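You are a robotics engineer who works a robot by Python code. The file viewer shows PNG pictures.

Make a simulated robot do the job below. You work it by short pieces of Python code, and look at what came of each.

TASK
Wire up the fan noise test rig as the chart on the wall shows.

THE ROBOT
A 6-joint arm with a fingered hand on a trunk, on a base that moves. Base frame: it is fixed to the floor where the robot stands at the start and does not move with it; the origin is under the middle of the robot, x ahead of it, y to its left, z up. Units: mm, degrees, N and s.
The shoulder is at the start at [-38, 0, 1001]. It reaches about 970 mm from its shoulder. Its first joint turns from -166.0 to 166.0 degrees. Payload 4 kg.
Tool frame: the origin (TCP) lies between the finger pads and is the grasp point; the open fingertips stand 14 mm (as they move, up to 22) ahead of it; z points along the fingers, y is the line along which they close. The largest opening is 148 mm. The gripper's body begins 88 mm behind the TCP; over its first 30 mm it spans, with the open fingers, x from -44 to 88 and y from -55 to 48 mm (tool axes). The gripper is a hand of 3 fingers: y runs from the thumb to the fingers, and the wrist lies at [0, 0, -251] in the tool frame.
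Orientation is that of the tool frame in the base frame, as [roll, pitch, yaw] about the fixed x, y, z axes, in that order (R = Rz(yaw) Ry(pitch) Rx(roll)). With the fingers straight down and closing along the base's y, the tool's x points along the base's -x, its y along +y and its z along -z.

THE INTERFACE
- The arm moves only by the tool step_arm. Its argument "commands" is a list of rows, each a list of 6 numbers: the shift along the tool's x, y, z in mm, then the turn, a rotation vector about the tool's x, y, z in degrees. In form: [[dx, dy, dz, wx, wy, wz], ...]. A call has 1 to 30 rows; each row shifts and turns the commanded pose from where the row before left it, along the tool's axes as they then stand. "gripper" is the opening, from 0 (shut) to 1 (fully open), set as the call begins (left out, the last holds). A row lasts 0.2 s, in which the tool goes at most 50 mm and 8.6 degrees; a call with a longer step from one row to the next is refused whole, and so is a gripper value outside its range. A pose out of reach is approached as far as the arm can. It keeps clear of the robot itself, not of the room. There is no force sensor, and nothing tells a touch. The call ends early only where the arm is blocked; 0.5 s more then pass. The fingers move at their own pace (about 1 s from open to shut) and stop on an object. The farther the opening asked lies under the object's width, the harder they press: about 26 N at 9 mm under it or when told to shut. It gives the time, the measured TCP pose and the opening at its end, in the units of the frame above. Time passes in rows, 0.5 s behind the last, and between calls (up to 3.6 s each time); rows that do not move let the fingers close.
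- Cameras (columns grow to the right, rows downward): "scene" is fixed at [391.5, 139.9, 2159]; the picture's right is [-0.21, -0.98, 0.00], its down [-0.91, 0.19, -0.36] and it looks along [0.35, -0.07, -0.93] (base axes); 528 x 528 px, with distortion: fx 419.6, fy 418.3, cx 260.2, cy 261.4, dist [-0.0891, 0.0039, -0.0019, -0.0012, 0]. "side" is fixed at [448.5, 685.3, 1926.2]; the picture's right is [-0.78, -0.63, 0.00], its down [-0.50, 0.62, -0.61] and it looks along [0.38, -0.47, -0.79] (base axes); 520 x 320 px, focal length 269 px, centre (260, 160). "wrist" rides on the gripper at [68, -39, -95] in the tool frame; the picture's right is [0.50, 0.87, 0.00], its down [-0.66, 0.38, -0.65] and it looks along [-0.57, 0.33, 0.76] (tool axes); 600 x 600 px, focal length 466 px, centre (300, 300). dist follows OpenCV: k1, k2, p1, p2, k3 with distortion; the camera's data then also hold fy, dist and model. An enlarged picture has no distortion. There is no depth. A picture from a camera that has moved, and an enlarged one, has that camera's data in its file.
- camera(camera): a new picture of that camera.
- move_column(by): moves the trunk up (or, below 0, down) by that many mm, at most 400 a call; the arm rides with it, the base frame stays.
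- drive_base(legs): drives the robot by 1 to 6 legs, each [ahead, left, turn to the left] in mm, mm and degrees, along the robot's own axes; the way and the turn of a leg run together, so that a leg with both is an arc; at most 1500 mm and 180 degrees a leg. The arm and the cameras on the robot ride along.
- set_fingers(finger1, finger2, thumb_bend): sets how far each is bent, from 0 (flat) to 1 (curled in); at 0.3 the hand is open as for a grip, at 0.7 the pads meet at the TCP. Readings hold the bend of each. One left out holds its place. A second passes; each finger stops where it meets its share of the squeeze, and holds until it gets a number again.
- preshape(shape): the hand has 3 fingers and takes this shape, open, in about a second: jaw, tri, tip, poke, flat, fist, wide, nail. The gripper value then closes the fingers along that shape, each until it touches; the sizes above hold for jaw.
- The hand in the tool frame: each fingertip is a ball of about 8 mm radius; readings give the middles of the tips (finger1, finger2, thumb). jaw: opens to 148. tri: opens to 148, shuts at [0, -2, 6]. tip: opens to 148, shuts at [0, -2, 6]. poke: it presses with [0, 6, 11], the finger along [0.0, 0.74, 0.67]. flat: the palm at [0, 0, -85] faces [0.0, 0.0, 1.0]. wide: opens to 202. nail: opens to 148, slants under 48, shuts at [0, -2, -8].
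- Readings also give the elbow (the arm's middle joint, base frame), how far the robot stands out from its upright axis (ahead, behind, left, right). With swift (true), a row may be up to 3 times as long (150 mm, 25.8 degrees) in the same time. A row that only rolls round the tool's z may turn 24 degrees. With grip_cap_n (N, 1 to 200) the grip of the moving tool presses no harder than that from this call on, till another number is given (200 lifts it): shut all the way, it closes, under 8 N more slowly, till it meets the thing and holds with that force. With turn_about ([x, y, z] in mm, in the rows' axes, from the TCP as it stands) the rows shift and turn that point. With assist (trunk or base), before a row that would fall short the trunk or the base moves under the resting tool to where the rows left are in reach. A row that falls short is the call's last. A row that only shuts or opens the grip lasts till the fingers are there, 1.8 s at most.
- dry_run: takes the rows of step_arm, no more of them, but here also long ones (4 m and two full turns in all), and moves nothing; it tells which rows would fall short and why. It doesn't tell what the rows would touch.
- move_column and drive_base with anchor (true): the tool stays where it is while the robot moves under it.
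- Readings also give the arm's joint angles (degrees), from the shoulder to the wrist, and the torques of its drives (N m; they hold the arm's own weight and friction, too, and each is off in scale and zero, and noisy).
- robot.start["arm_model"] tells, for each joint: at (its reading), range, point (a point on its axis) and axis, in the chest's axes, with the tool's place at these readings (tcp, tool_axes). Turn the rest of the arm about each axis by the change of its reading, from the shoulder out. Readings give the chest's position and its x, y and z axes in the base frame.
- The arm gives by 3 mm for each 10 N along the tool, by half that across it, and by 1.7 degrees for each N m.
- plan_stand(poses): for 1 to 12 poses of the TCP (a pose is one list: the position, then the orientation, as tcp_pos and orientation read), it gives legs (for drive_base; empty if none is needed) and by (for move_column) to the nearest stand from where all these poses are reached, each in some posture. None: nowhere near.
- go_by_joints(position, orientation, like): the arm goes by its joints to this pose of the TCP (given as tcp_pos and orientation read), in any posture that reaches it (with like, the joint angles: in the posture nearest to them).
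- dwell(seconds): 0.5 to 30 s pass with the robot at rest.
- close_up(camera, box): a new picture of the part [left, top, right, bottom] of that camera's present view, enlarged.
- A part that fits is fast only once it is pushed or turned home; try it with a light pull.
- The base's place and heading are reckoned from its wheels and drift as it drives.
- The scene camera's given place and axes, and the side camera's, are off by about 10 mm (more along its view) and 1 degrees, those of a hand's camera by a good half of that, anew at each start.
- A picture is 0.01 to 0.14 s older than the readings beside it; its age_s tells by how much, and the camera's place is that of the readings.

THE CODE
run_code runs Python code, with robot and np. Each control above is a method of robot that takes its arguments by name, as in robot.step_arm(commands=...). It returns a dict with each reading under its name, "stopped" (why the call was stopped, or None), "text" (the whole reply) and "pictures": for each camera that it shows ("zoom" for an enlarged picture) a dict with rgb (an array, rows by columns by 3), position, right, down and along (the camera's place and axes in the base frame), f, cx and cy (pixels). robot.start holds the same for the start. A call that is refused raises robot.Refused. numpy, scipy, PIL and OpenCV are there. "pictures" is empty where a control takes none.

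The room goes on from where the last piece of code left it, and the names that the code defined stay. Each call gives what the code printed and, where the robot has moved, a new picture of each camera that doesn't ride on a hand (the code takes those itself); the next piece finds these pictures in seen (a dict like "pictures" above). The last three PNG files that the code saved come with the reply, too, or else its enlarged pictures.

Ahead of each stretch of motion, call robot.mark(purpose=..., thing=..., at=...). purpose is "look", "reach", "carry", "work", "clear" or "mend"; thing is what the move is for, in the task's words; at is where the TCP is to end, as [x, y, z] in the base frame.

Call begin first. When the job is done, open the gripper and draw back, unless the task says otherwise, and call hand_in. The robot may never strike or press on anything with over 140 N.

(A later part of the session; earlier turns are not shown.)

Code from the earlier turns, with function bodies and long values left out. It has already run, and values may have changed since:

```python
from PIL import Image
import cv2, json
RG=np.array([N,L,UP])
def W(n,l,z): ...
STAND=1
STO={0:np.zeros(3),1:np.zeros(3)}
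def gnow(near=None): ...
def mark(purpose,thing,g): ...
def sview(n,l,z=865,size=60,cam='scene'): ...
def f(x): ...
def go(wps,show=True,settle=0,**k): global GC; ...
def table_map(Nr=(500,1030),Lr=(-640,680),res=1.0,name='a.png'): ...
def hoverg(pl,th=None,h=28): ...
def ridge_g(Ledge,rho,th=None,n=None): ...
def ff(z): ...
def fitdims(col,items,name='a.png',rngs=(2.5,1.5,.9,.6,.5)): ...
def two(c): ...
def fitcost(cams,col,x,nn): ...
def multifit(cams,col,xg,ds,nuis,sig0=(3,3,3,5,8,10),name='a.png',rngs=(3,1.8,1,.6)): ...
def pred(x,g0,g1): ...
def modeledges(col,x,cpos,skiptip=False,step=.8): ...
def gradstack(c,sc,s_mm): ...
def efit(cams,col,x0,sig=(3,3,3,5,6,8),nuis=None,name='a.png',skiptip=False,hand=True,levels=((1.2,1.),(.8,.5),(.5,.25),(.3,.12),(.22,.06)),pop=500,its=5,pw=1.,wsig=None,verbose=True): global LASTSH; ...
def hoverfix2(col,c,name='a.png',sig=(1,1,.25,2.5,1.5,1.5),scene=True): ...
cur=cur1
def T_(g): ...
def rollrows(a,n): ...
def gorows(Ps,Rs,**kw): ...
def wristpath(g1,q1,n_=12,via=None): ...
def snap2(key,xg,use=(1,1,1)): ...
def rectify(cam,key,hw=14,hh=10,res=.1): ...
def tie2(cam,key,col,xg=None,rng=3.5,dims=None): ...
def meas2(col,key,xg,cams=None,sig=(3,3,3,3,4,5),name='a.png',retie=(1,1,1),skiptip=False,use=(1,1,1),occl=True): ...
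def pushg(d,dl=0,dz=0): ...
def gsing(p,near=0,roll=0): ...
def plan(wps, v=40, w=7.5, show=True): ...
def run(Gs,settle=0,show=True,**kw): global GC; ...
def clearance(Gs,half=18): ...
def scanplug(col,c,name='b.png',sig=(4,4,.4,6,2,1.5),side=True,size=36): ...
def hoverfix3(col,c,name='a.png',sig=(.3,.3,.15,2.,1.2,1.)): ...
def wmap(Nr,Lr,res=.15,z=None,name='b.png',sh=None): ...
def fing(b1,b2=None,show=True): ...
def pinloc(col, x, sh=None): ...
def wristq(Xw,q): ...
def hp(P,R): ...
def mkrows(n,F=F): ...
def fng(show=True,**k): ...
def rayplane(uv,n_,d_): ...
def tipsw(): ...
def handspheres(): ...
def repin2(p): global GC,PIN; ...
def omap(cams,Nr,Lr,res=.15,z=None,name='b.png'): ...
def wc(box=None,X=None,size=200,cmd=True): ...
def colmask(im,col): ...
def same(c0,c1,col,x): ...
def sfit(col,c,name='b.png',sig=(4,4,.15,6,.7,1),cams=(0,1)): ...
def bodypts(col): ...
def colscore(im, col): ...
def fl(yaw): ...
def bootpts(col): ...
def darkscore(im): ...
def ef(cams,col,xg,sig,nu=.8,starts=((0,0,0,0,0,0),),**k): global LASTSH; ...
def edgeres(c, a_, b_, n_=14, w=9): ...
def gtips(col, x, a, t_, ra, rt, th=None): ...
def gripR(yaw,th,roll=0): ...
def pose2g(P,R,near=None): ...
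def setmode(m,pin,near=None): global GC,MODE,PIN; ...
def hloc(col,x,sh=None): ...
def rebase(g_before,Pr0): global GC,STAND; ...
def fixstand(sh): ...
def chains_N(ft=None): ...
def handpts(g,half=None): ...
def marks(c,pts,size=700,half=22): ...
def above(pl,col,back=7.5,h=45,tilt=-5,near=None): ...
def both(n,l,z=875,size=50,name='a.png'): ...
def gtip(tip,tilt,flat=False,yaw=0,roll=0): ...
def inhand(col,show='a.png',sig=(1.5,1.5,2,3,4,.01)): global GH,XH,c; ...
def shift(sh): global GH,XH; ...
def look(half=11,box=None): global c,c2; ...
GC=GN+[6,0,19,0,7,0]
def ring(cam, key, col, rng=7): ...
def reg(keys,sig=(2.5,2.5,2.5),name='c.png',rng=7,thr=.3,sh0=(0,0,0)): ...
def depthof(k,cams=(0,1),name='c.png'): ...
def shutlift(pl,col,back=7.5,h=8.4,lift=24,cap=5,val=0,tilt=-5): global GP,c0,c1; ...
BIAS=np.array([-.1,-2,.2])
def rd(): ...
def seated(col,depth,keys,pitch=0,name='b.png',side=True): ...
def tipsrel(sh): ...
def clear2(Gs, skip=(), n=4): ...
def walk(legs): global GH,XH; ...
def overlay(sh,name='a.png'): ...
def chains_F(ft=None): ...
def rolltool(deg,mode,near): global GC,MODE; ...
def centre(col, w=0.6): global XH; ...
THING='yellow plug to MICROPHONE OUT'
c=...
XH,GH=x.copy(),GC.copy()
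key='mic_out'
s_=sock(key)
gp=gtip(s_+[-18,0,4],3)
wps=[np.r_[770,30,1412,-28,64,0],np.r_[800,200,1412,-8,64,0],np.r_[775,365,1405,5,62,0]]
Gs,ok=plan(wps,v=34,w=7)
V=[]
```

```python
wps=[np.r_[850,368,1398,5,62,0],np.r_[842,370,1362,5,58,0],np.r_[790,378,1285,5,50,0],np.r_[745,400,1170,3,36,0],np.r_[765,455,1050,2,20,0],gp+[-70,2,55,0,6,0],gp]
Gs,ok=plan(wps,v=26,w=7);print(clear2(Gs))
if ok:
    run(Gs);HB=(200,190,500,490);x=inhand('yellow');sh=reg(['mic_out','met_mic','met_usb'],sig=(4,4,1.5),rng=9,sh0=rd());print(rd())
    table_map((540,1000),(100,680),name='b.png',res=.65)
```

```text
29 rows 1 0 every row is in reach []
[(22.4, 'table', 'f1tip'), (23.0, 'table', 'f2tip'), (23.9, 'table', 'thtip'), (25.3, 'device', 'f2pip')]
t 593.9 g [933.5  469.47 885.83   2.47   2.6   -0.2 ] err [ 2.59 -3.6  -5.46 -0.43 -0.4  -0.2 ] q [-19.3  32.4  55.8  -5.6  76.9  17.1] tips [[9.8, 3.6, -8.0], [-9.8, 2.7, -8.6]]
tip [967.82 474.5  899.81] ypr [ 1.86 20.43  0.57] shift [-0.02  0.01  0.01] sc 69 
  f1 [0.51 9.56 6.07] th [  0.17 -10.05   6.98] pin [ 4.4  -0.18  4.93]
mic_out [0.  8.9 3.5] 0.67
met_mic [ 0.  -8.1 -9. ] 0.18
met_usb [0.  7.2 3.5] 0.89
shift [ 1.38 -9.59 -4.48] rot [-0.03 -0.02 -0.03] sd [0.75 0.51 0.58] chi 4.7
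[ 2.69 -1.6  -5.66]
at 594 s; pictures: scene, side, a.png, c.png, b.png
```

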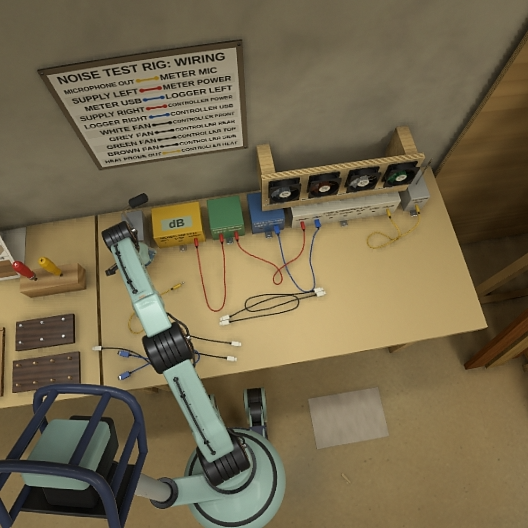

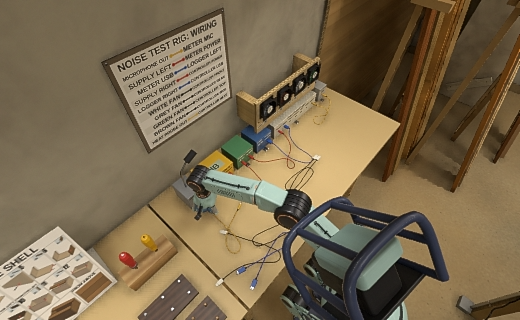

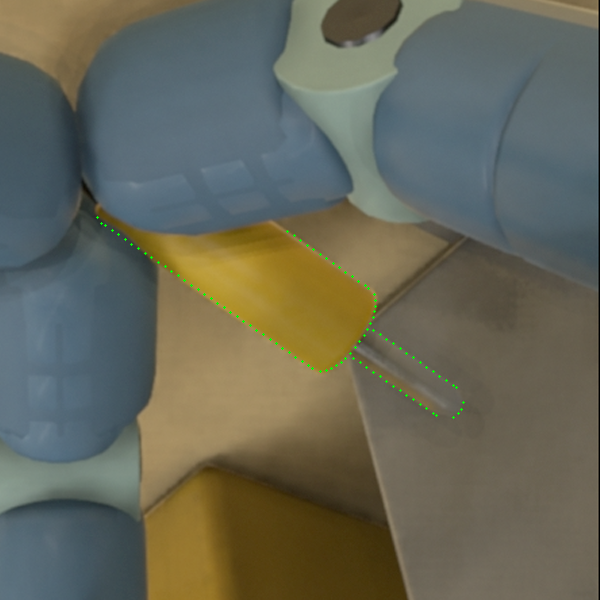

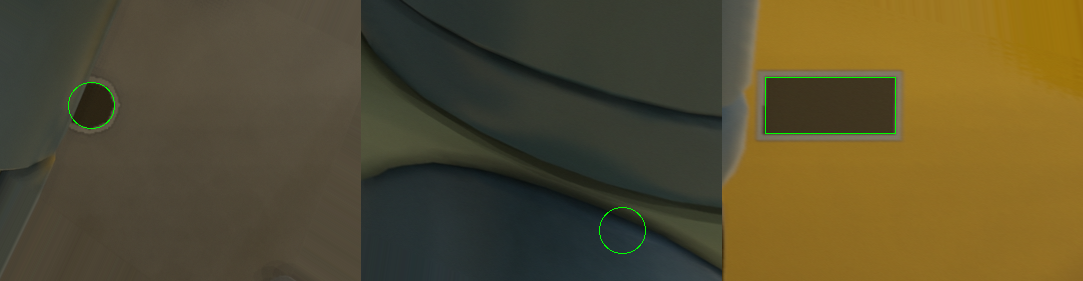

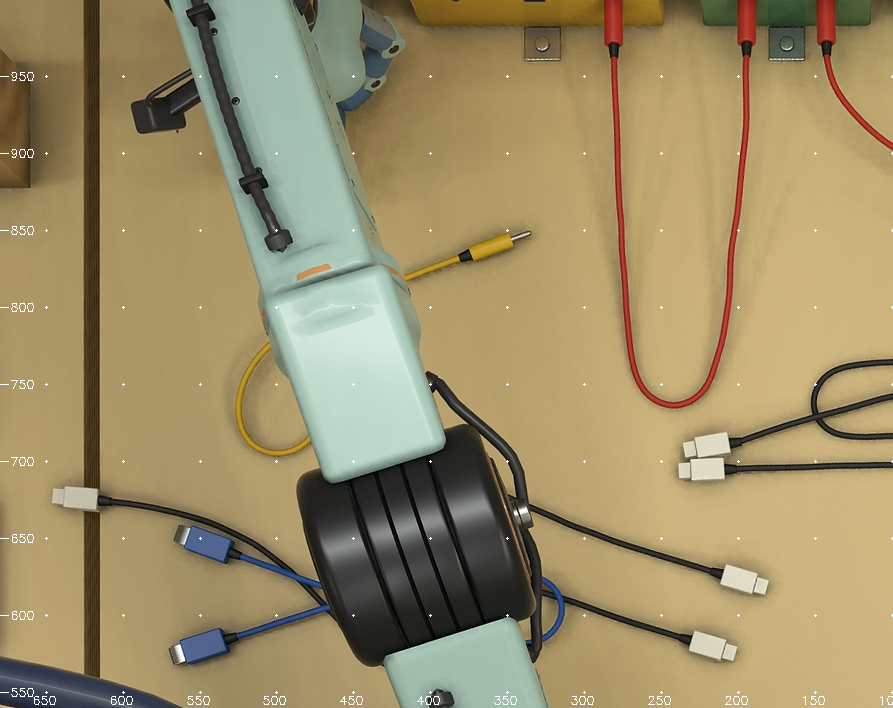

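```python
STO[STAND][:2]+=((sh-rd())*[1,1,0]@RG)[:2];shift(sh);XH[:3]+=[-1.2,.8,1.1]
g=gtip(s_+[-1.6,0,-0.5],2,yaw=0);print(g,pred(XH,GH,g),clear2([g+[4,0,1.5,0,0,0]]))
go([g+[-6,0,0,0,0,0],g],cmd=True,v=7,w=3)
look(half=9);d,sc_,v=ring(c,key,'yellow');print(d,sc_,rd())
```

```text
[946.83 471.79 890.17   1.03   2.     0.  ] [982.76 472.86 899.16  -0.    19.43   0.55] [(6.2, 'device', 'f2pip'), (8.4, 'device', 'f1pip'), (22.9, 'table', 'f1tip'), (23.3, 'device', 'body')]
t 595.0 g [945.61 469.07 890.23   0.57   1.8   -0.2 ] err [-1.22 -2.72  0.06 -0.46 -0.2  -0.2 ] q [-19.5  37.2  46.1  -5.1  82.7  18.6] tips [[9.8, 3.6, -8.0], [-9.8, 2.7, -8.6]]
[[9.8, 3.6, -8.0], [-9.8, 2.7, -8.6], [-0.5, -8.7, -10.2]]
[ 0.  -0.2 -1.2] 0.7422142297487727 [-1.12 -0.72 -0.14]
at 595 s; pictures: scene, side, a.png
```

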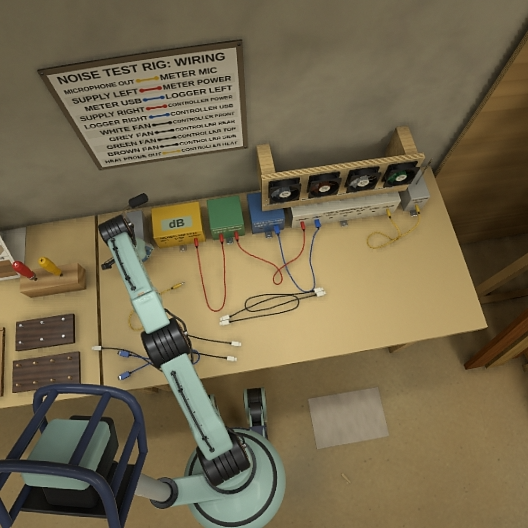

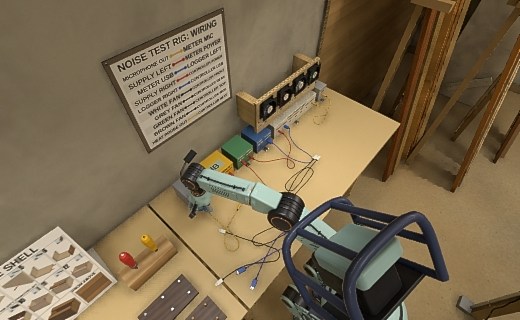

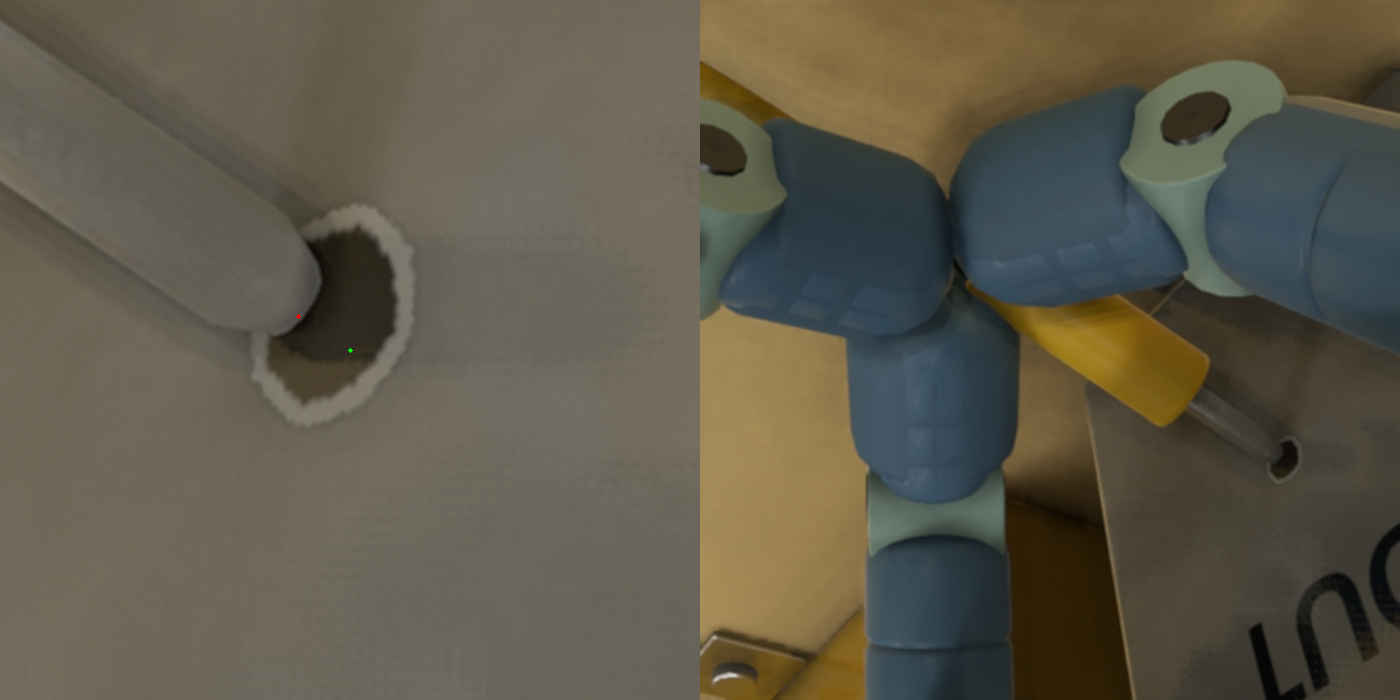

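```python
mark('work','yellow plug into MICROPHONE OUT',GC+[16,1,15,0,0,0])
go([GC+[0,1.1,1.2,0,0,0]],cmd=True,v=3);GN=GC+[3,0,1.1,0,0,0]
c=wc(X=W(*s_),size=100);im0=marks(c,[s_],size=600,half=9)
Image.fromarray(im0).save('a.png');print(cur['fingertips'])
```

```text
t 595.7 g [947.2  471.17 891.33   0.67   1.8   -0.2 ] err [ 0.37 -1.72 -0.04 -0.36 -0.2  -0.2 ] q [-19.6  37.4  45.5  -5.2  83.   18.8] tips [[9.8, 3.6, -8.0], [-9.8, 2.7, -8.6]]
[[9.8, 3.6, -8.0], [-9.8, 2.7, -8.6], [-0.5, -8.7, -10.2]]
at 596 s; pictures: scene, side, a.png
```

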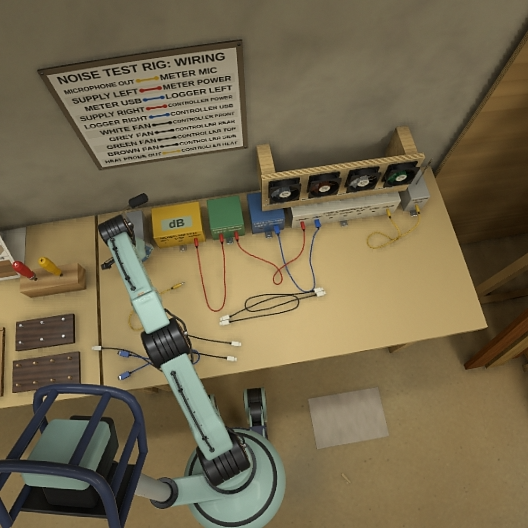

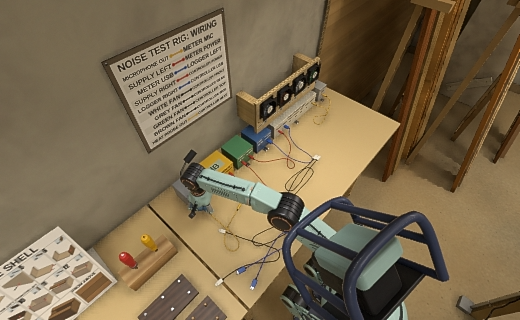

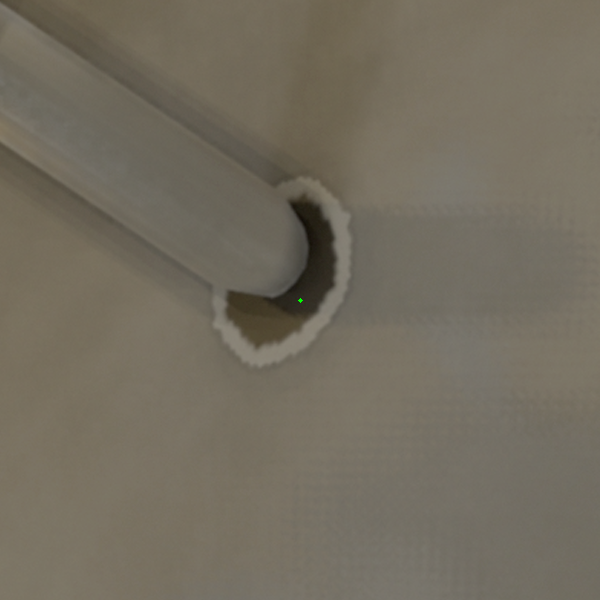

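```python
GN=GC+[2.8,0,1,0,0,0]
go([GN],cmd=True,v=3)
go([GN+[.6,0,7,0,0,0],GN+[3.2,0.3,14.5,0,0.5,0]],cmd=True,v=3.2)
look(half=10);sh=reg([key,'met_usb'],sig=(1.2,1.2,1.2),sh0=rd(),thr=.35);print(tipsrel(sh),clear2([GC+np.r_[sh,0,0,0]]))
```

```text
t 596.2 g [948.05 470.53 891.32   0.67   1.7   -0.3 ] err [-1.58 -2.36 -1.05 -0.36 -0.3  -0.3 ] q [-19.5  38.1  44.1  -5.1  83.8  18.6] tips [[9.8, 3.6, -8.0], [-9.8, 2.7, -8.6]]
t 597.9 g [951.86 471.22 907.07   0.57   2.1   -0.3 ] err [-0.97 -1.96  0.2  -0.46 -0.4  -0.3 ] q [-19.6  38.8  40.5  -5.3  86.3  18.5] tips [[10.1, 1.7, -7.9], [-9.7, 1.7, -8.2]]
[[10.1, 1.7, -7.9], [-9.7, 1.7, -8.2], [0.4, -8.5, -11.7]]
mic_out [ 0.   0.4 -0.5] 0.56
met_usb [0.  2.  0.5] 0.88
shift [-0.38 -0.22  0.57] rot [ 0.06 -0.03 -0.08] sd [0.59 0.49 0.62] chi 2.0
[[-37.88  10.1    7.44]
 [-37.53  -9.69   7.73]
 [-48.06   0.22  10.79]] [(5.1, 'device', 'f2pip'), (7.6, 'device', 'f1pip'), (38.4, 'table', 'f1tip'), (38.7, 'table', 'f2tip')]
at 599 s; pictures: scene, side, a.png, c.png
```

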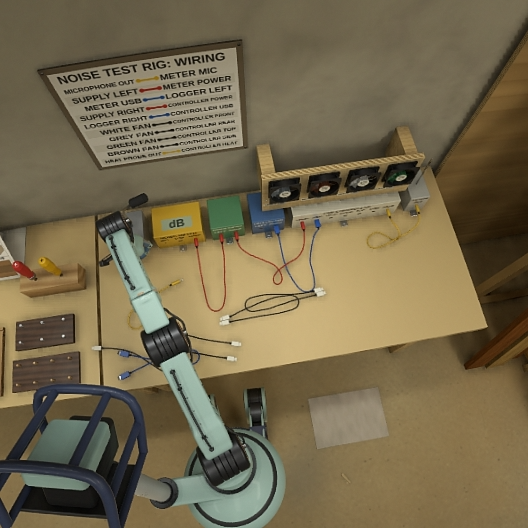

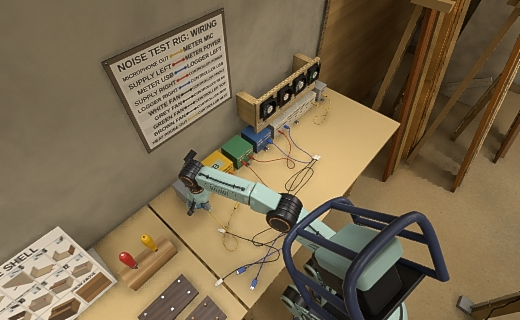

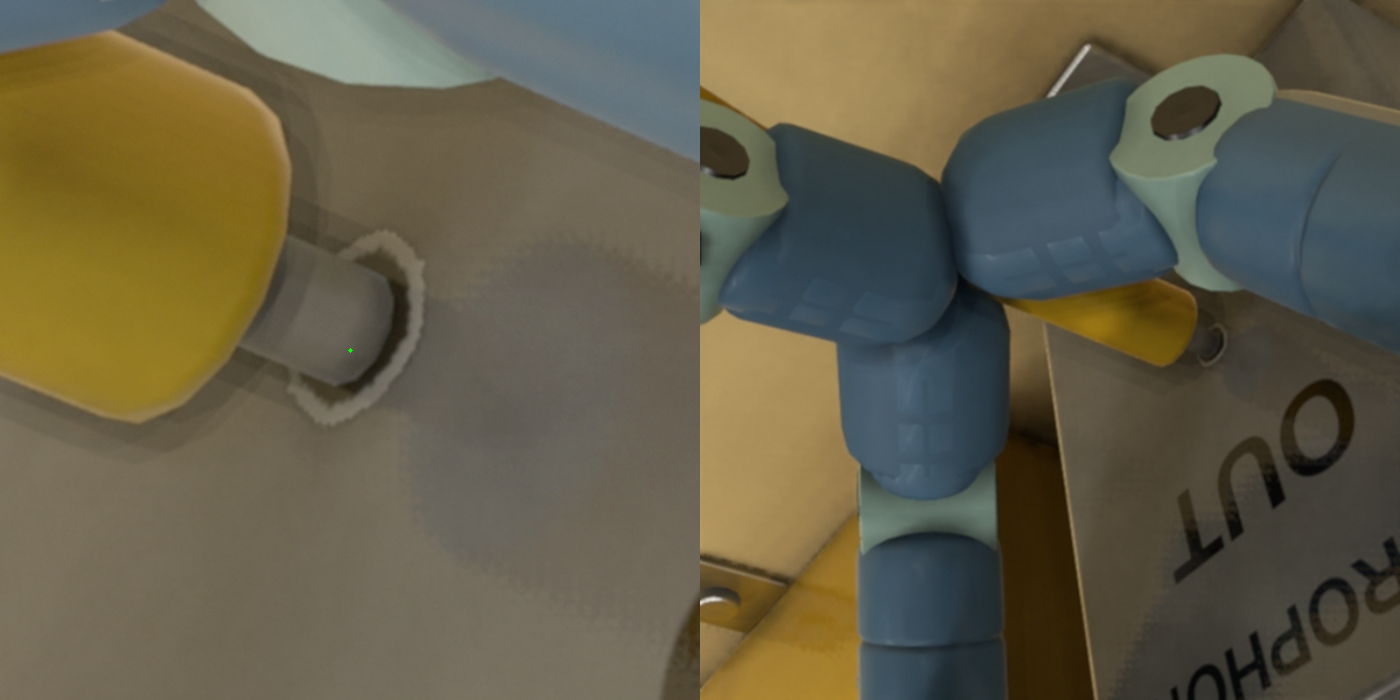

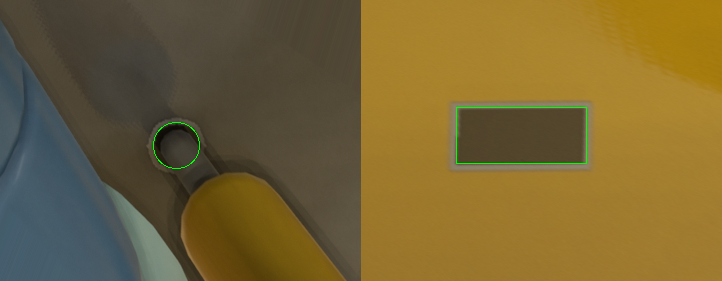

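```python
import inspect
g=GC+[7,0,-.5,0,7,0];print(clear2([g]))
mark('work',THING,g)
go([g],cmd=True,v=4,w=4);look();print(tipsrel(0*rd()));depthof('mic_out')
```

```text
[(2.1, 'device', 'f2pip'), (4.8, 'device', 'f1pip'), (33.7, 'device', 'thtip'), (36.7, 'table', 'f1tip')]
t 600.4 g [955.41 471.74 906.46   0.67   8.9   -0.1 ] err [-4.42 -1.45  0.09 -0.36 -0.6  -0.1 ] q [-20.4  32.8  52.4  -7.8  74.2  20.1] tips [[10.2, -0.2, -8.9], [-10.0, 0.0, -9.1]]
[[10.2, -0.2, -8.9], [-10.0, 0.0, -9.1], [0.1, -9.0, -11.4]]
[[-32.45  10.39   6.33]
 [-31.93  -9.81   6.56]
 [-41.36   0.12   7.35]]
mic_out depth 13.0 of 14 off [ 0. -0.] [ 0. -0.  0.]
at 601 s; pictures: scene, side, a.png, c.png
```

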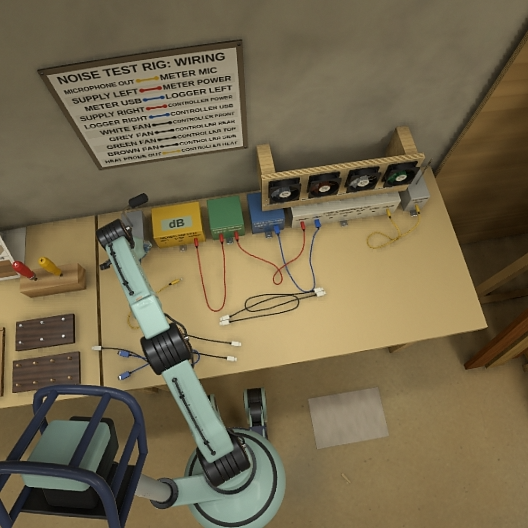

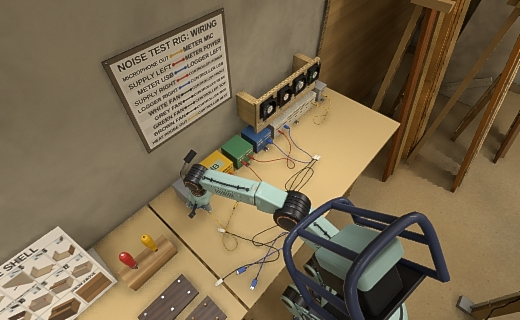

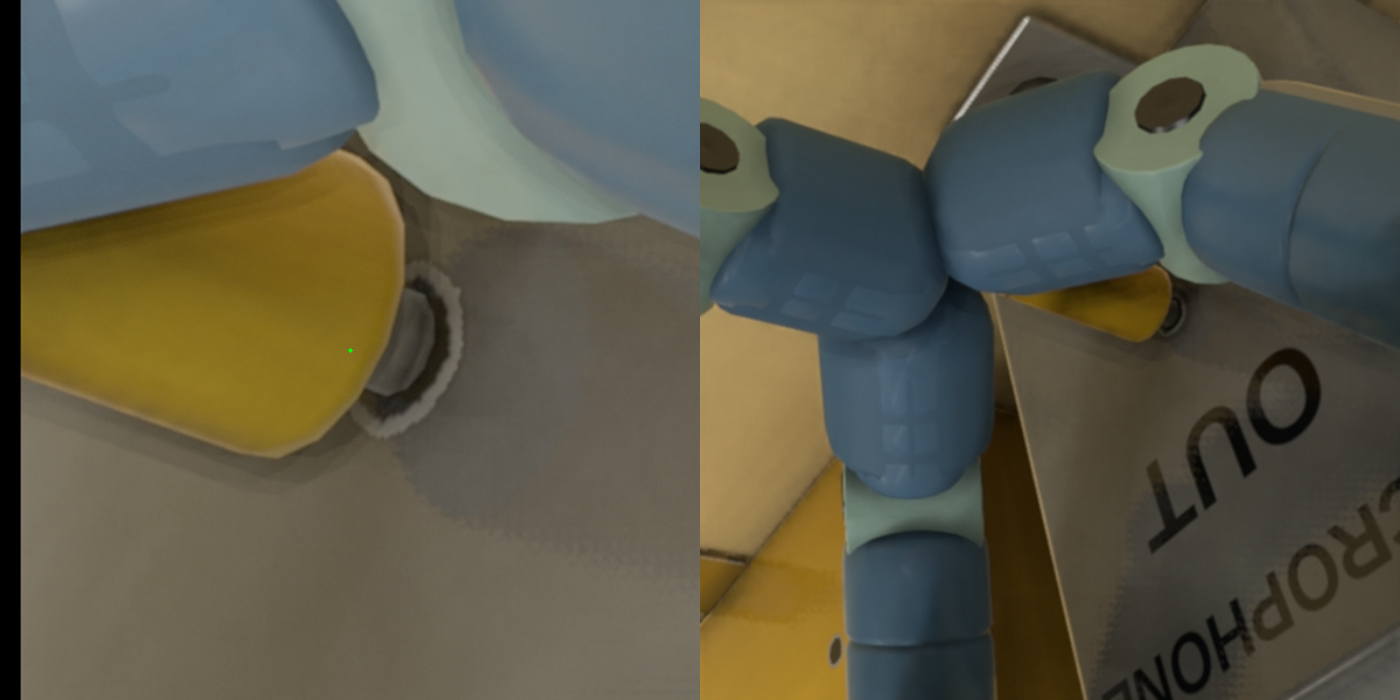

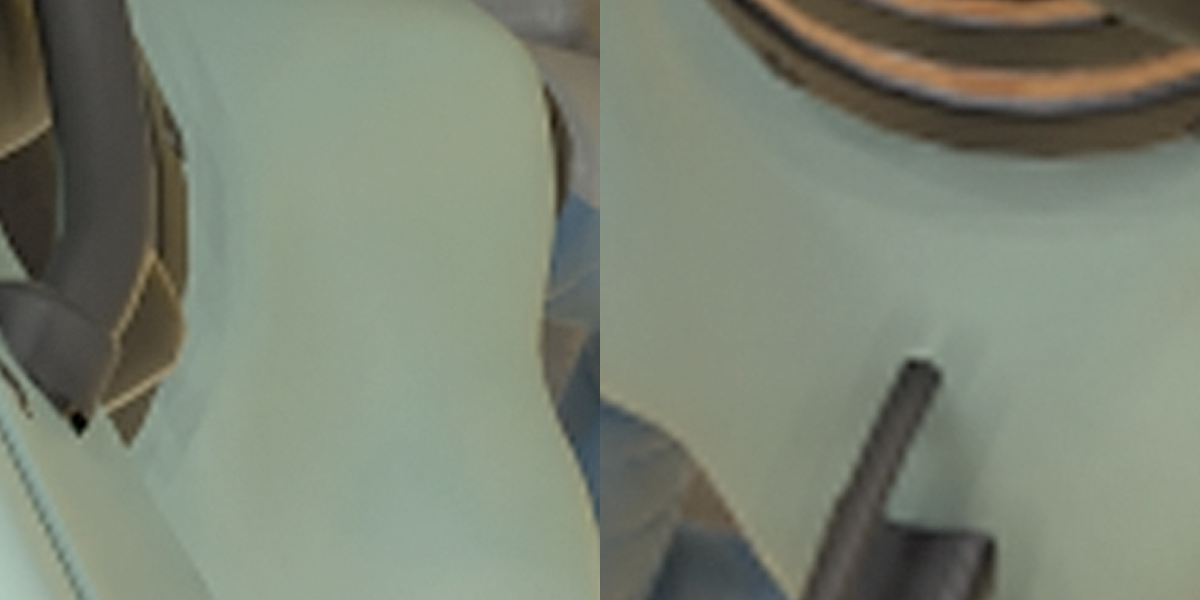

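```python
print(BIAS)
g=GC+[4,0,-1.2,0,6,0];print(clear2([g]))
mark('work',THING,g)
go([g],cmd=True,v=3,w=4,gripper=0,grip_cap_n=22);look();print(tipsrel(0*rd()))
```

```text
[-0.1 -2.   0.2]
[(2.2, 'device', 'f2pip'), (4.7, 'device', 'f1pip'), (30.0, 'device', 'thtip'), (32.6, 'table', 'thdip')]
t 601.5 g [956.72 472.01 908.96   0.87  14.9   -0.3 ] err [-7.11 -1.18  3.79 -0.16 -0.6  -0.3 ] q [-21.1  28.4  61.2 -10.8  64.4  22.4] tips [[8.7, -2.0, -10.6], [-9.3, -1.8, -9.6]]
[[8.7, -2.0, -10.6], [-9.3, -1.8, -9.6], [0.9, -8.1, -11.3]]
[[-30.53   8.85   5.48]
 [-29.75  -9.14   4.57]
 [-36.46   0.94   4.53]]
at 601 s; pictures: scene, side, a.png
```

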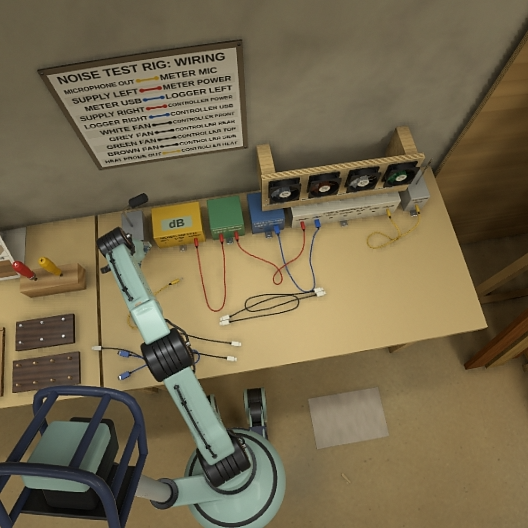

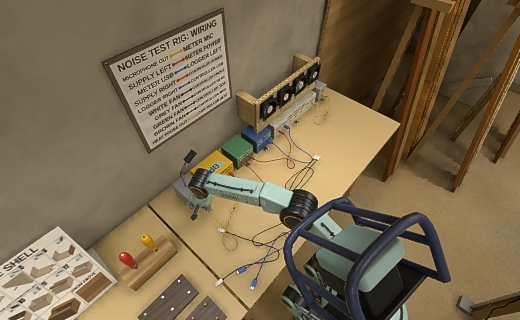

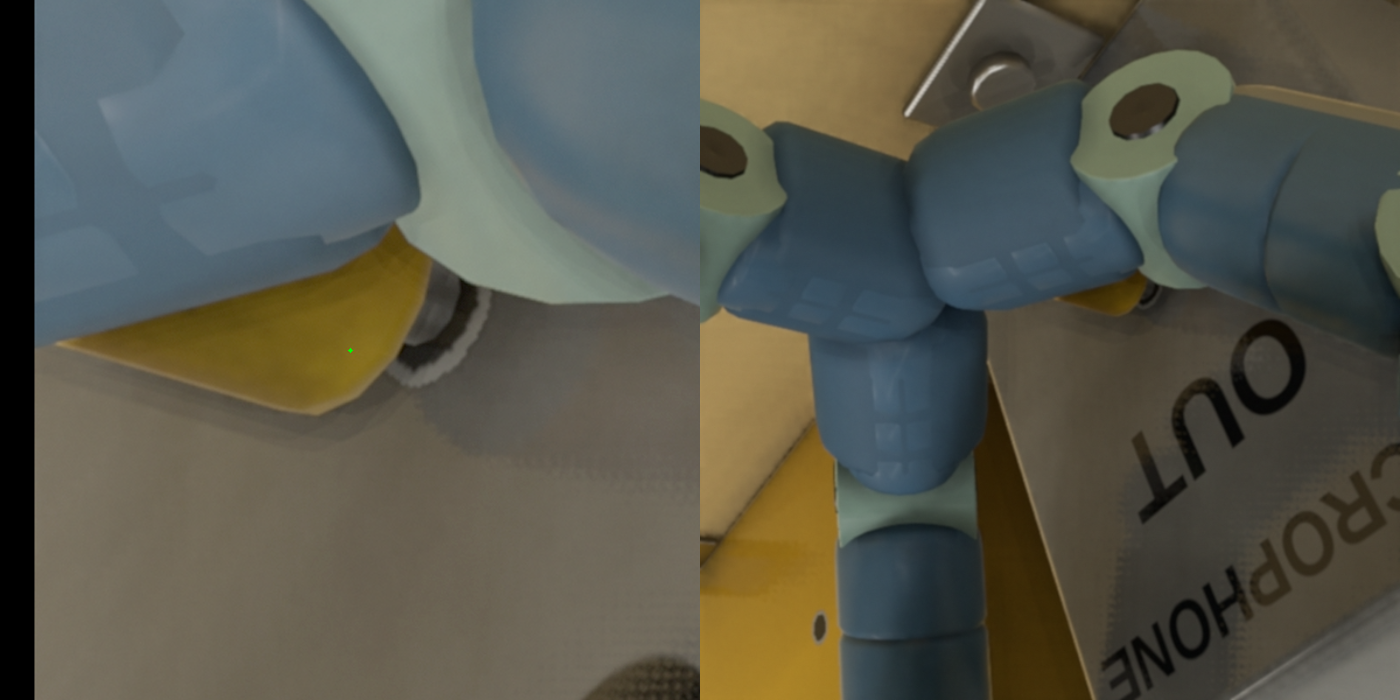

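```python
both(965,473,920,60,name='b.png');print(cur['text'][-900:] if 'text' in cur else cur.keys())
g=gnow(GC[3]);print(clear2([g],n=6))
for nm,p,r_ in handpts(g-np.r_[BIAS,0,0,0]): print(nm,(p-s_).round(1),r_)
c=wc(box=(0,0,600,600));Image.fromarray(c['rgb']).resize((1000,1000)).save('c.png')
```

```text
time: 601.5
tcp_pos: [984.0, 427.0, 899.3]
orientation: [165.1, 0.3, 87.8]
width: 4.5
shape: nail
bend: [0.76, 0.76, 0.89]
fingertips: [[8.7, -2.0, -10.6], [-9.3, -1.8, -9.6], [0.9, -8.1, -11.3]]
joint angles: [-21.1, 28.4, 0.0, 61.2, -10.8, 64.4, 22.4]
joint torques: [3.96, -19.63, 0.37, -10.19, -1.65, -3.93, 0.08]
elbow: [592.8, 324.8, 1173.2]
joints allow a turn about the tool's z of: [150.0, -190.0]
trunk travel left (down, up): [-70.0, 246.0]
robot x, y, heading: [350.3, 261.1, -3.1]
stands out: [650.0, 317.0, 348.0, 260.0]
chest position: [294.7, 264.8, 923.8]
chest axes: [[0.9724, -0.0563, -0.2265], [0.0578, 0.9983, 0.0001], [0.2261, -0.0132, 0.974]]
[(9.5, 'device', 'f2pip'), (11.3, 'device', 'f1pip'), (36.2, 'device', 'thtip'), (36.9, 'table', 'thdip'), (39.7, 'table', 'f2tip'), (40.5, 'table', 'f1tip')]
f1tip [-36.8  10.8   8.7] 8.5
f1dip [-28.5  27.9  14.6] 9
f1pip [-21.4  42.6  46.5] 10.5
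f1base [-38.5  34.3  93.1] 15
f2tip [-36.   -9.4   7.9] 8.5
f2dip [-27.6 -26.   14.8] 9
f2pip [-19.9 -40.   46.7] 10.5
f2base [-37.5 -31.5  93.4] 15
thtip [-44.6   1.8   7.4] 8.5
thdip [-64.3   1.5   5.6] 9
thpip [-90.7   0.3  28.1] 10.5
thbase [-93.1   0.5  78.6] 15
cam [-100.9   72.5   87.8] 20
palm [-62.3   1.2 110.6] 46
flange [-81.6   1.2 183.1] 42
wrist [-97.3   1.3 242. ] 55
at 601 s; pictures: b.png, c.png
```

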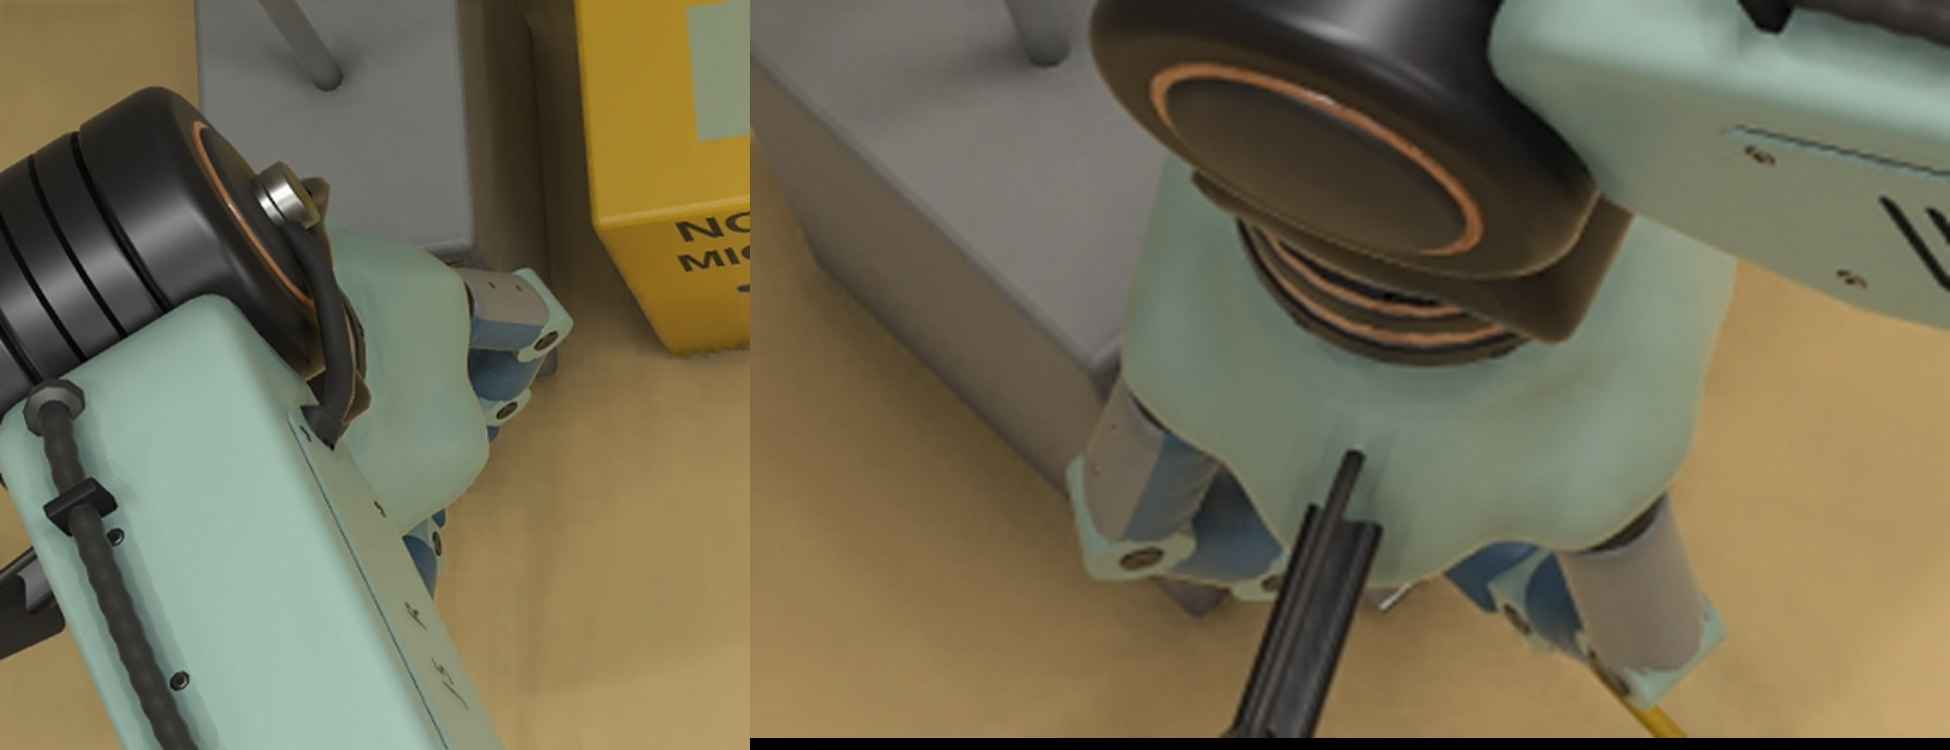

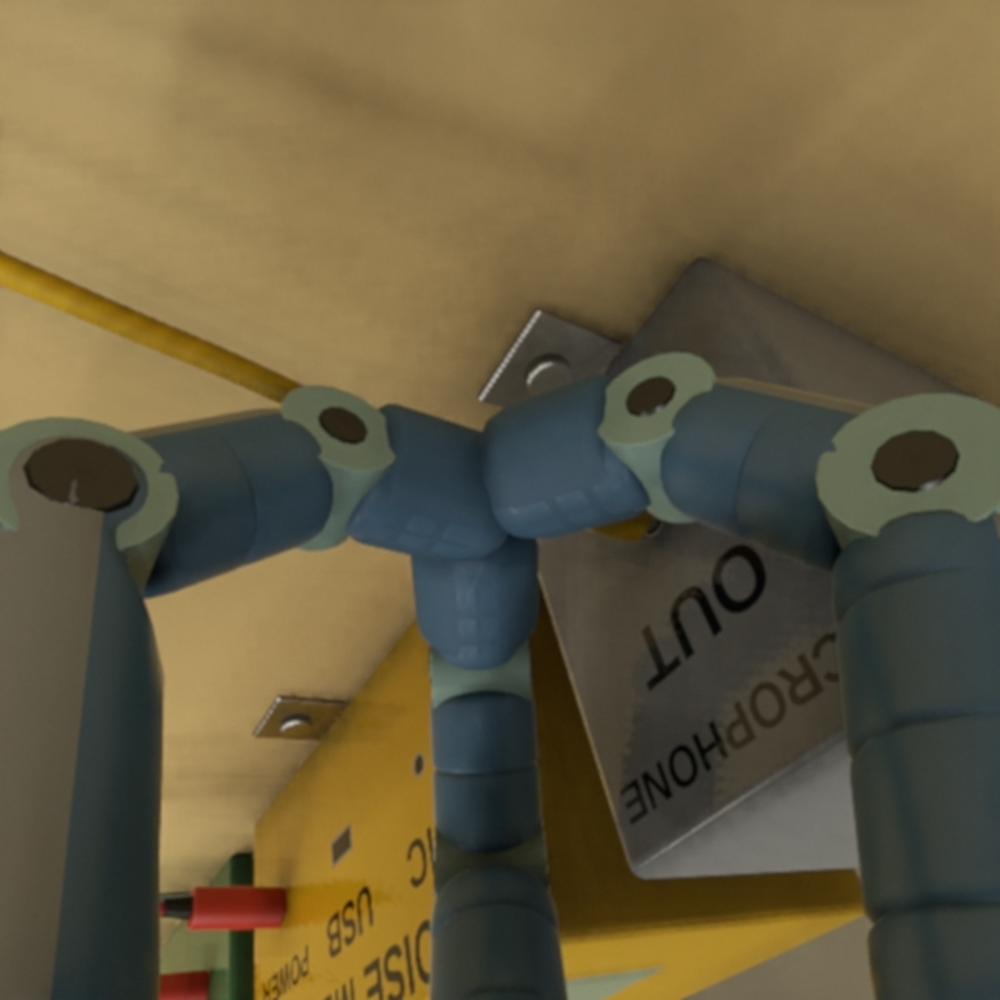

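```python
g=GC+[0,.7,2.5,0,0,0]
mark('work',THING,g)
go([g],cmd=True,v=2,w=4);look();print(tipsrel(rd()),cur['joint torques'])
```

```text
t 602.0 g [957.92 471.87 909.36   0.87  14.9   -0.3 ] err [-5.9  -2.02  1.69 -0.16 -0.6  -0.3 ] q [-21.1  28.5  60.8 -10.8  64.7  22.4] tips [[8.7, -2.0, -10.6], [-8.5, -1.9, -9.2]]
[[8.7, -2.0, -10.6], [-8.5, -1.9, -9.2], [0.9, -8.1, -11.3]]
[[-36.34   9.53   9.47]
 [-35.56  -7.66   8.15]
 [-42.26   1.62   8.51]] [3.46, -19.12, 0.53, -10.24, -1.26, -3.57, 0.02]
at 602 s; pictures: scene, side, a.png
```

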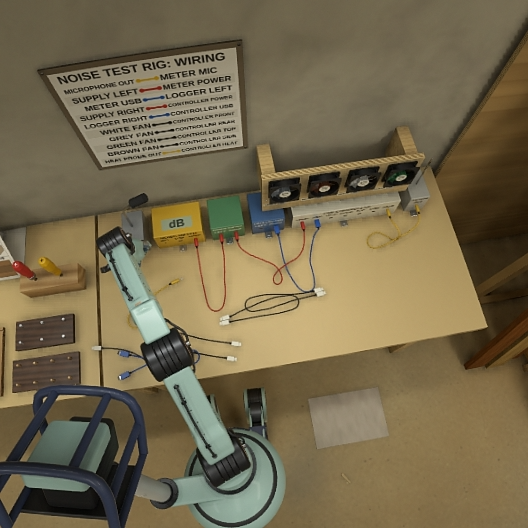

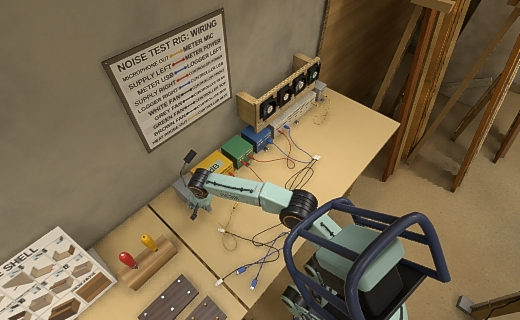

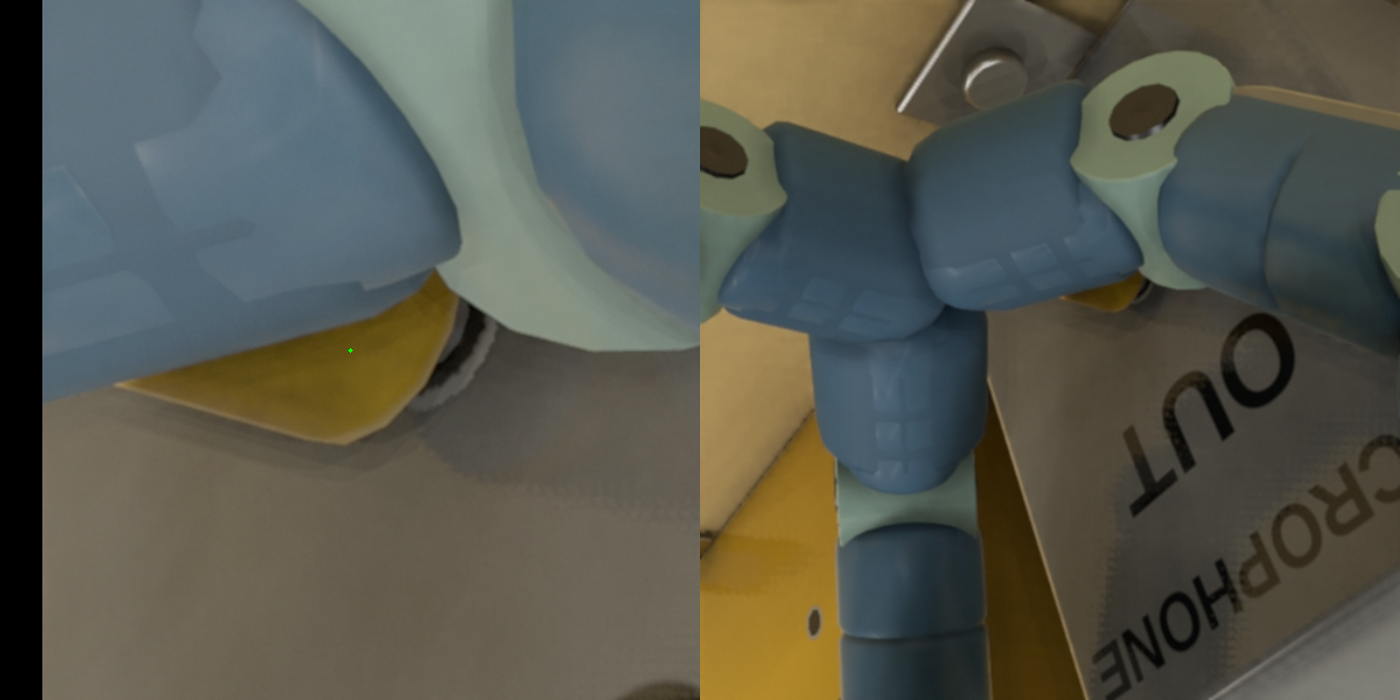

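```python
g=GC+[0,0,1.3,0,0,0]
mark('work',THING,g)
go([g],cmd=True,v=2,w=4);look();print(tipsrel(rd()),cur['joint torques'])
```

```text
t 602.8 g [960.43 471.6  913.27   0.87  15.    -0.3 ] err [-3.4  -2.28  4.3  -0.16 -0.5  -0.3 ] q [-21.1  28.7  60.  -10.8  65.2  22.3] tips [[8.3, 1.6, -7.1], [-6.7, 1.8, -7.9]]
[[8.3, 1.6, -7.1], [-6.7, 1.8, -7.9], [0.4, -9.3, -8.4]]
[[-29.42   8.95  10.97]
 [-29.18  -6.05  11.79]
 [-40.13   0.85   9.31]] [2.84, -17.66, 0.45, -7.55, -0.79, -1.93, 0.04]
at 603 s; pictures: scene, side, a.png
```

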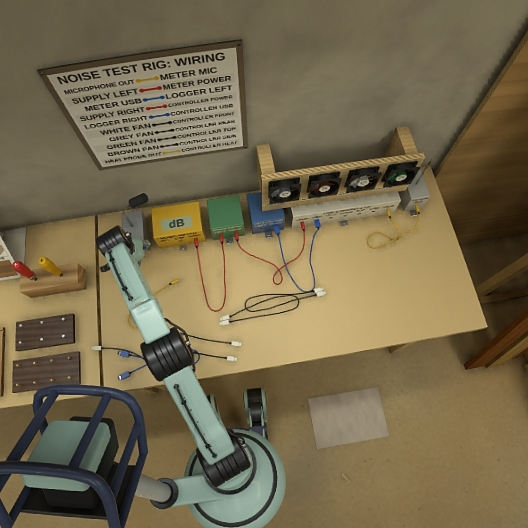

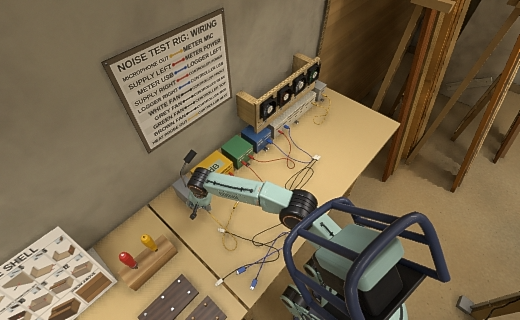

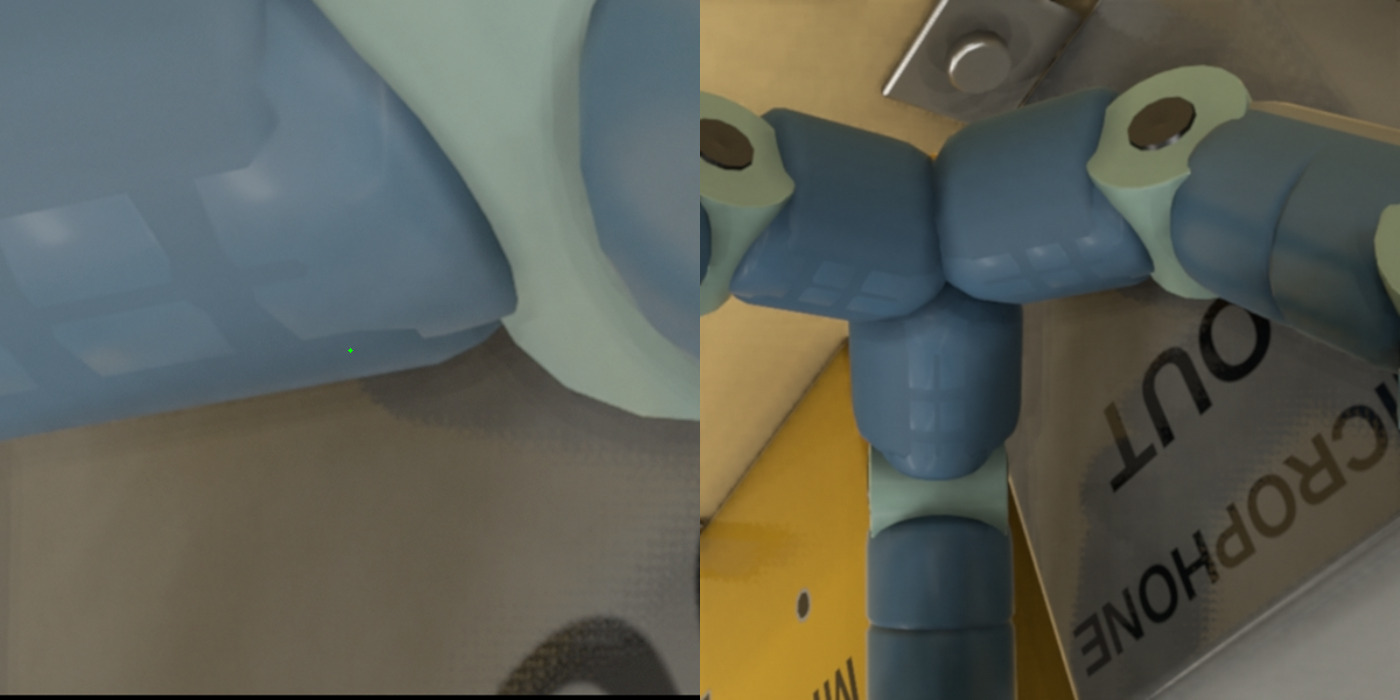

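```python
g=GC+[-14,0,6,0,0,0]
mark('clear',THING,g)
go([GC+[-5,0,5,0,0,0],g],cmd=True,v=6,w=4,gripper=.2,grip_cap_n=6);look();print(tipsrel(rd()),cur['joint torques'])
c=wc(X=W(*(s_-[10,0,0])),size=150)
x=ef([c],'yellow',np.r_[s_+[13,0,0],0,0,0],(2,.3,.3,1,1,.01),nu=1.0,name='b.png',skiptip=True);print(x[:3]-s_)
```

```text
t 603.9 g [950.25 470.85 913.77   0.77  15.    -0.3 ] err [ 0.42 -3.04 -1.2  -0.26 -0.5  -0.3 ] q [-21.5  26.4  63.7 -11.2  63.8  23. ] tips [[19.6, 11.4, -8.1], [-19.5, 12.1, -7.9]]
[[19.6, 11.4, -8.1], [-19.5, 12.1, -7.9], [0.0, -24.0, -7.6]]
[[-30.63  19.65  15.05]
 [-29.2  -19.43  15.05]
 [-64.25  -0.55   5.11]] [-0.54, -21.94, 0.66, -7.58, -0.11, -0.34, 0.07]
tip [994.45 472.57 899.99] ypr [-0.65  0.81  0.  ] shift [ 0.7  -0.55  0.73] sc 60 
  f1 [ 1.47 19.97 17.43] th [  3.34 -19.09  17.39] pin [-1.7   0.27 16.33]
[10.09 -0.29  0.34]
at 604 s; pictures: scene, side, a.png, b.png
```

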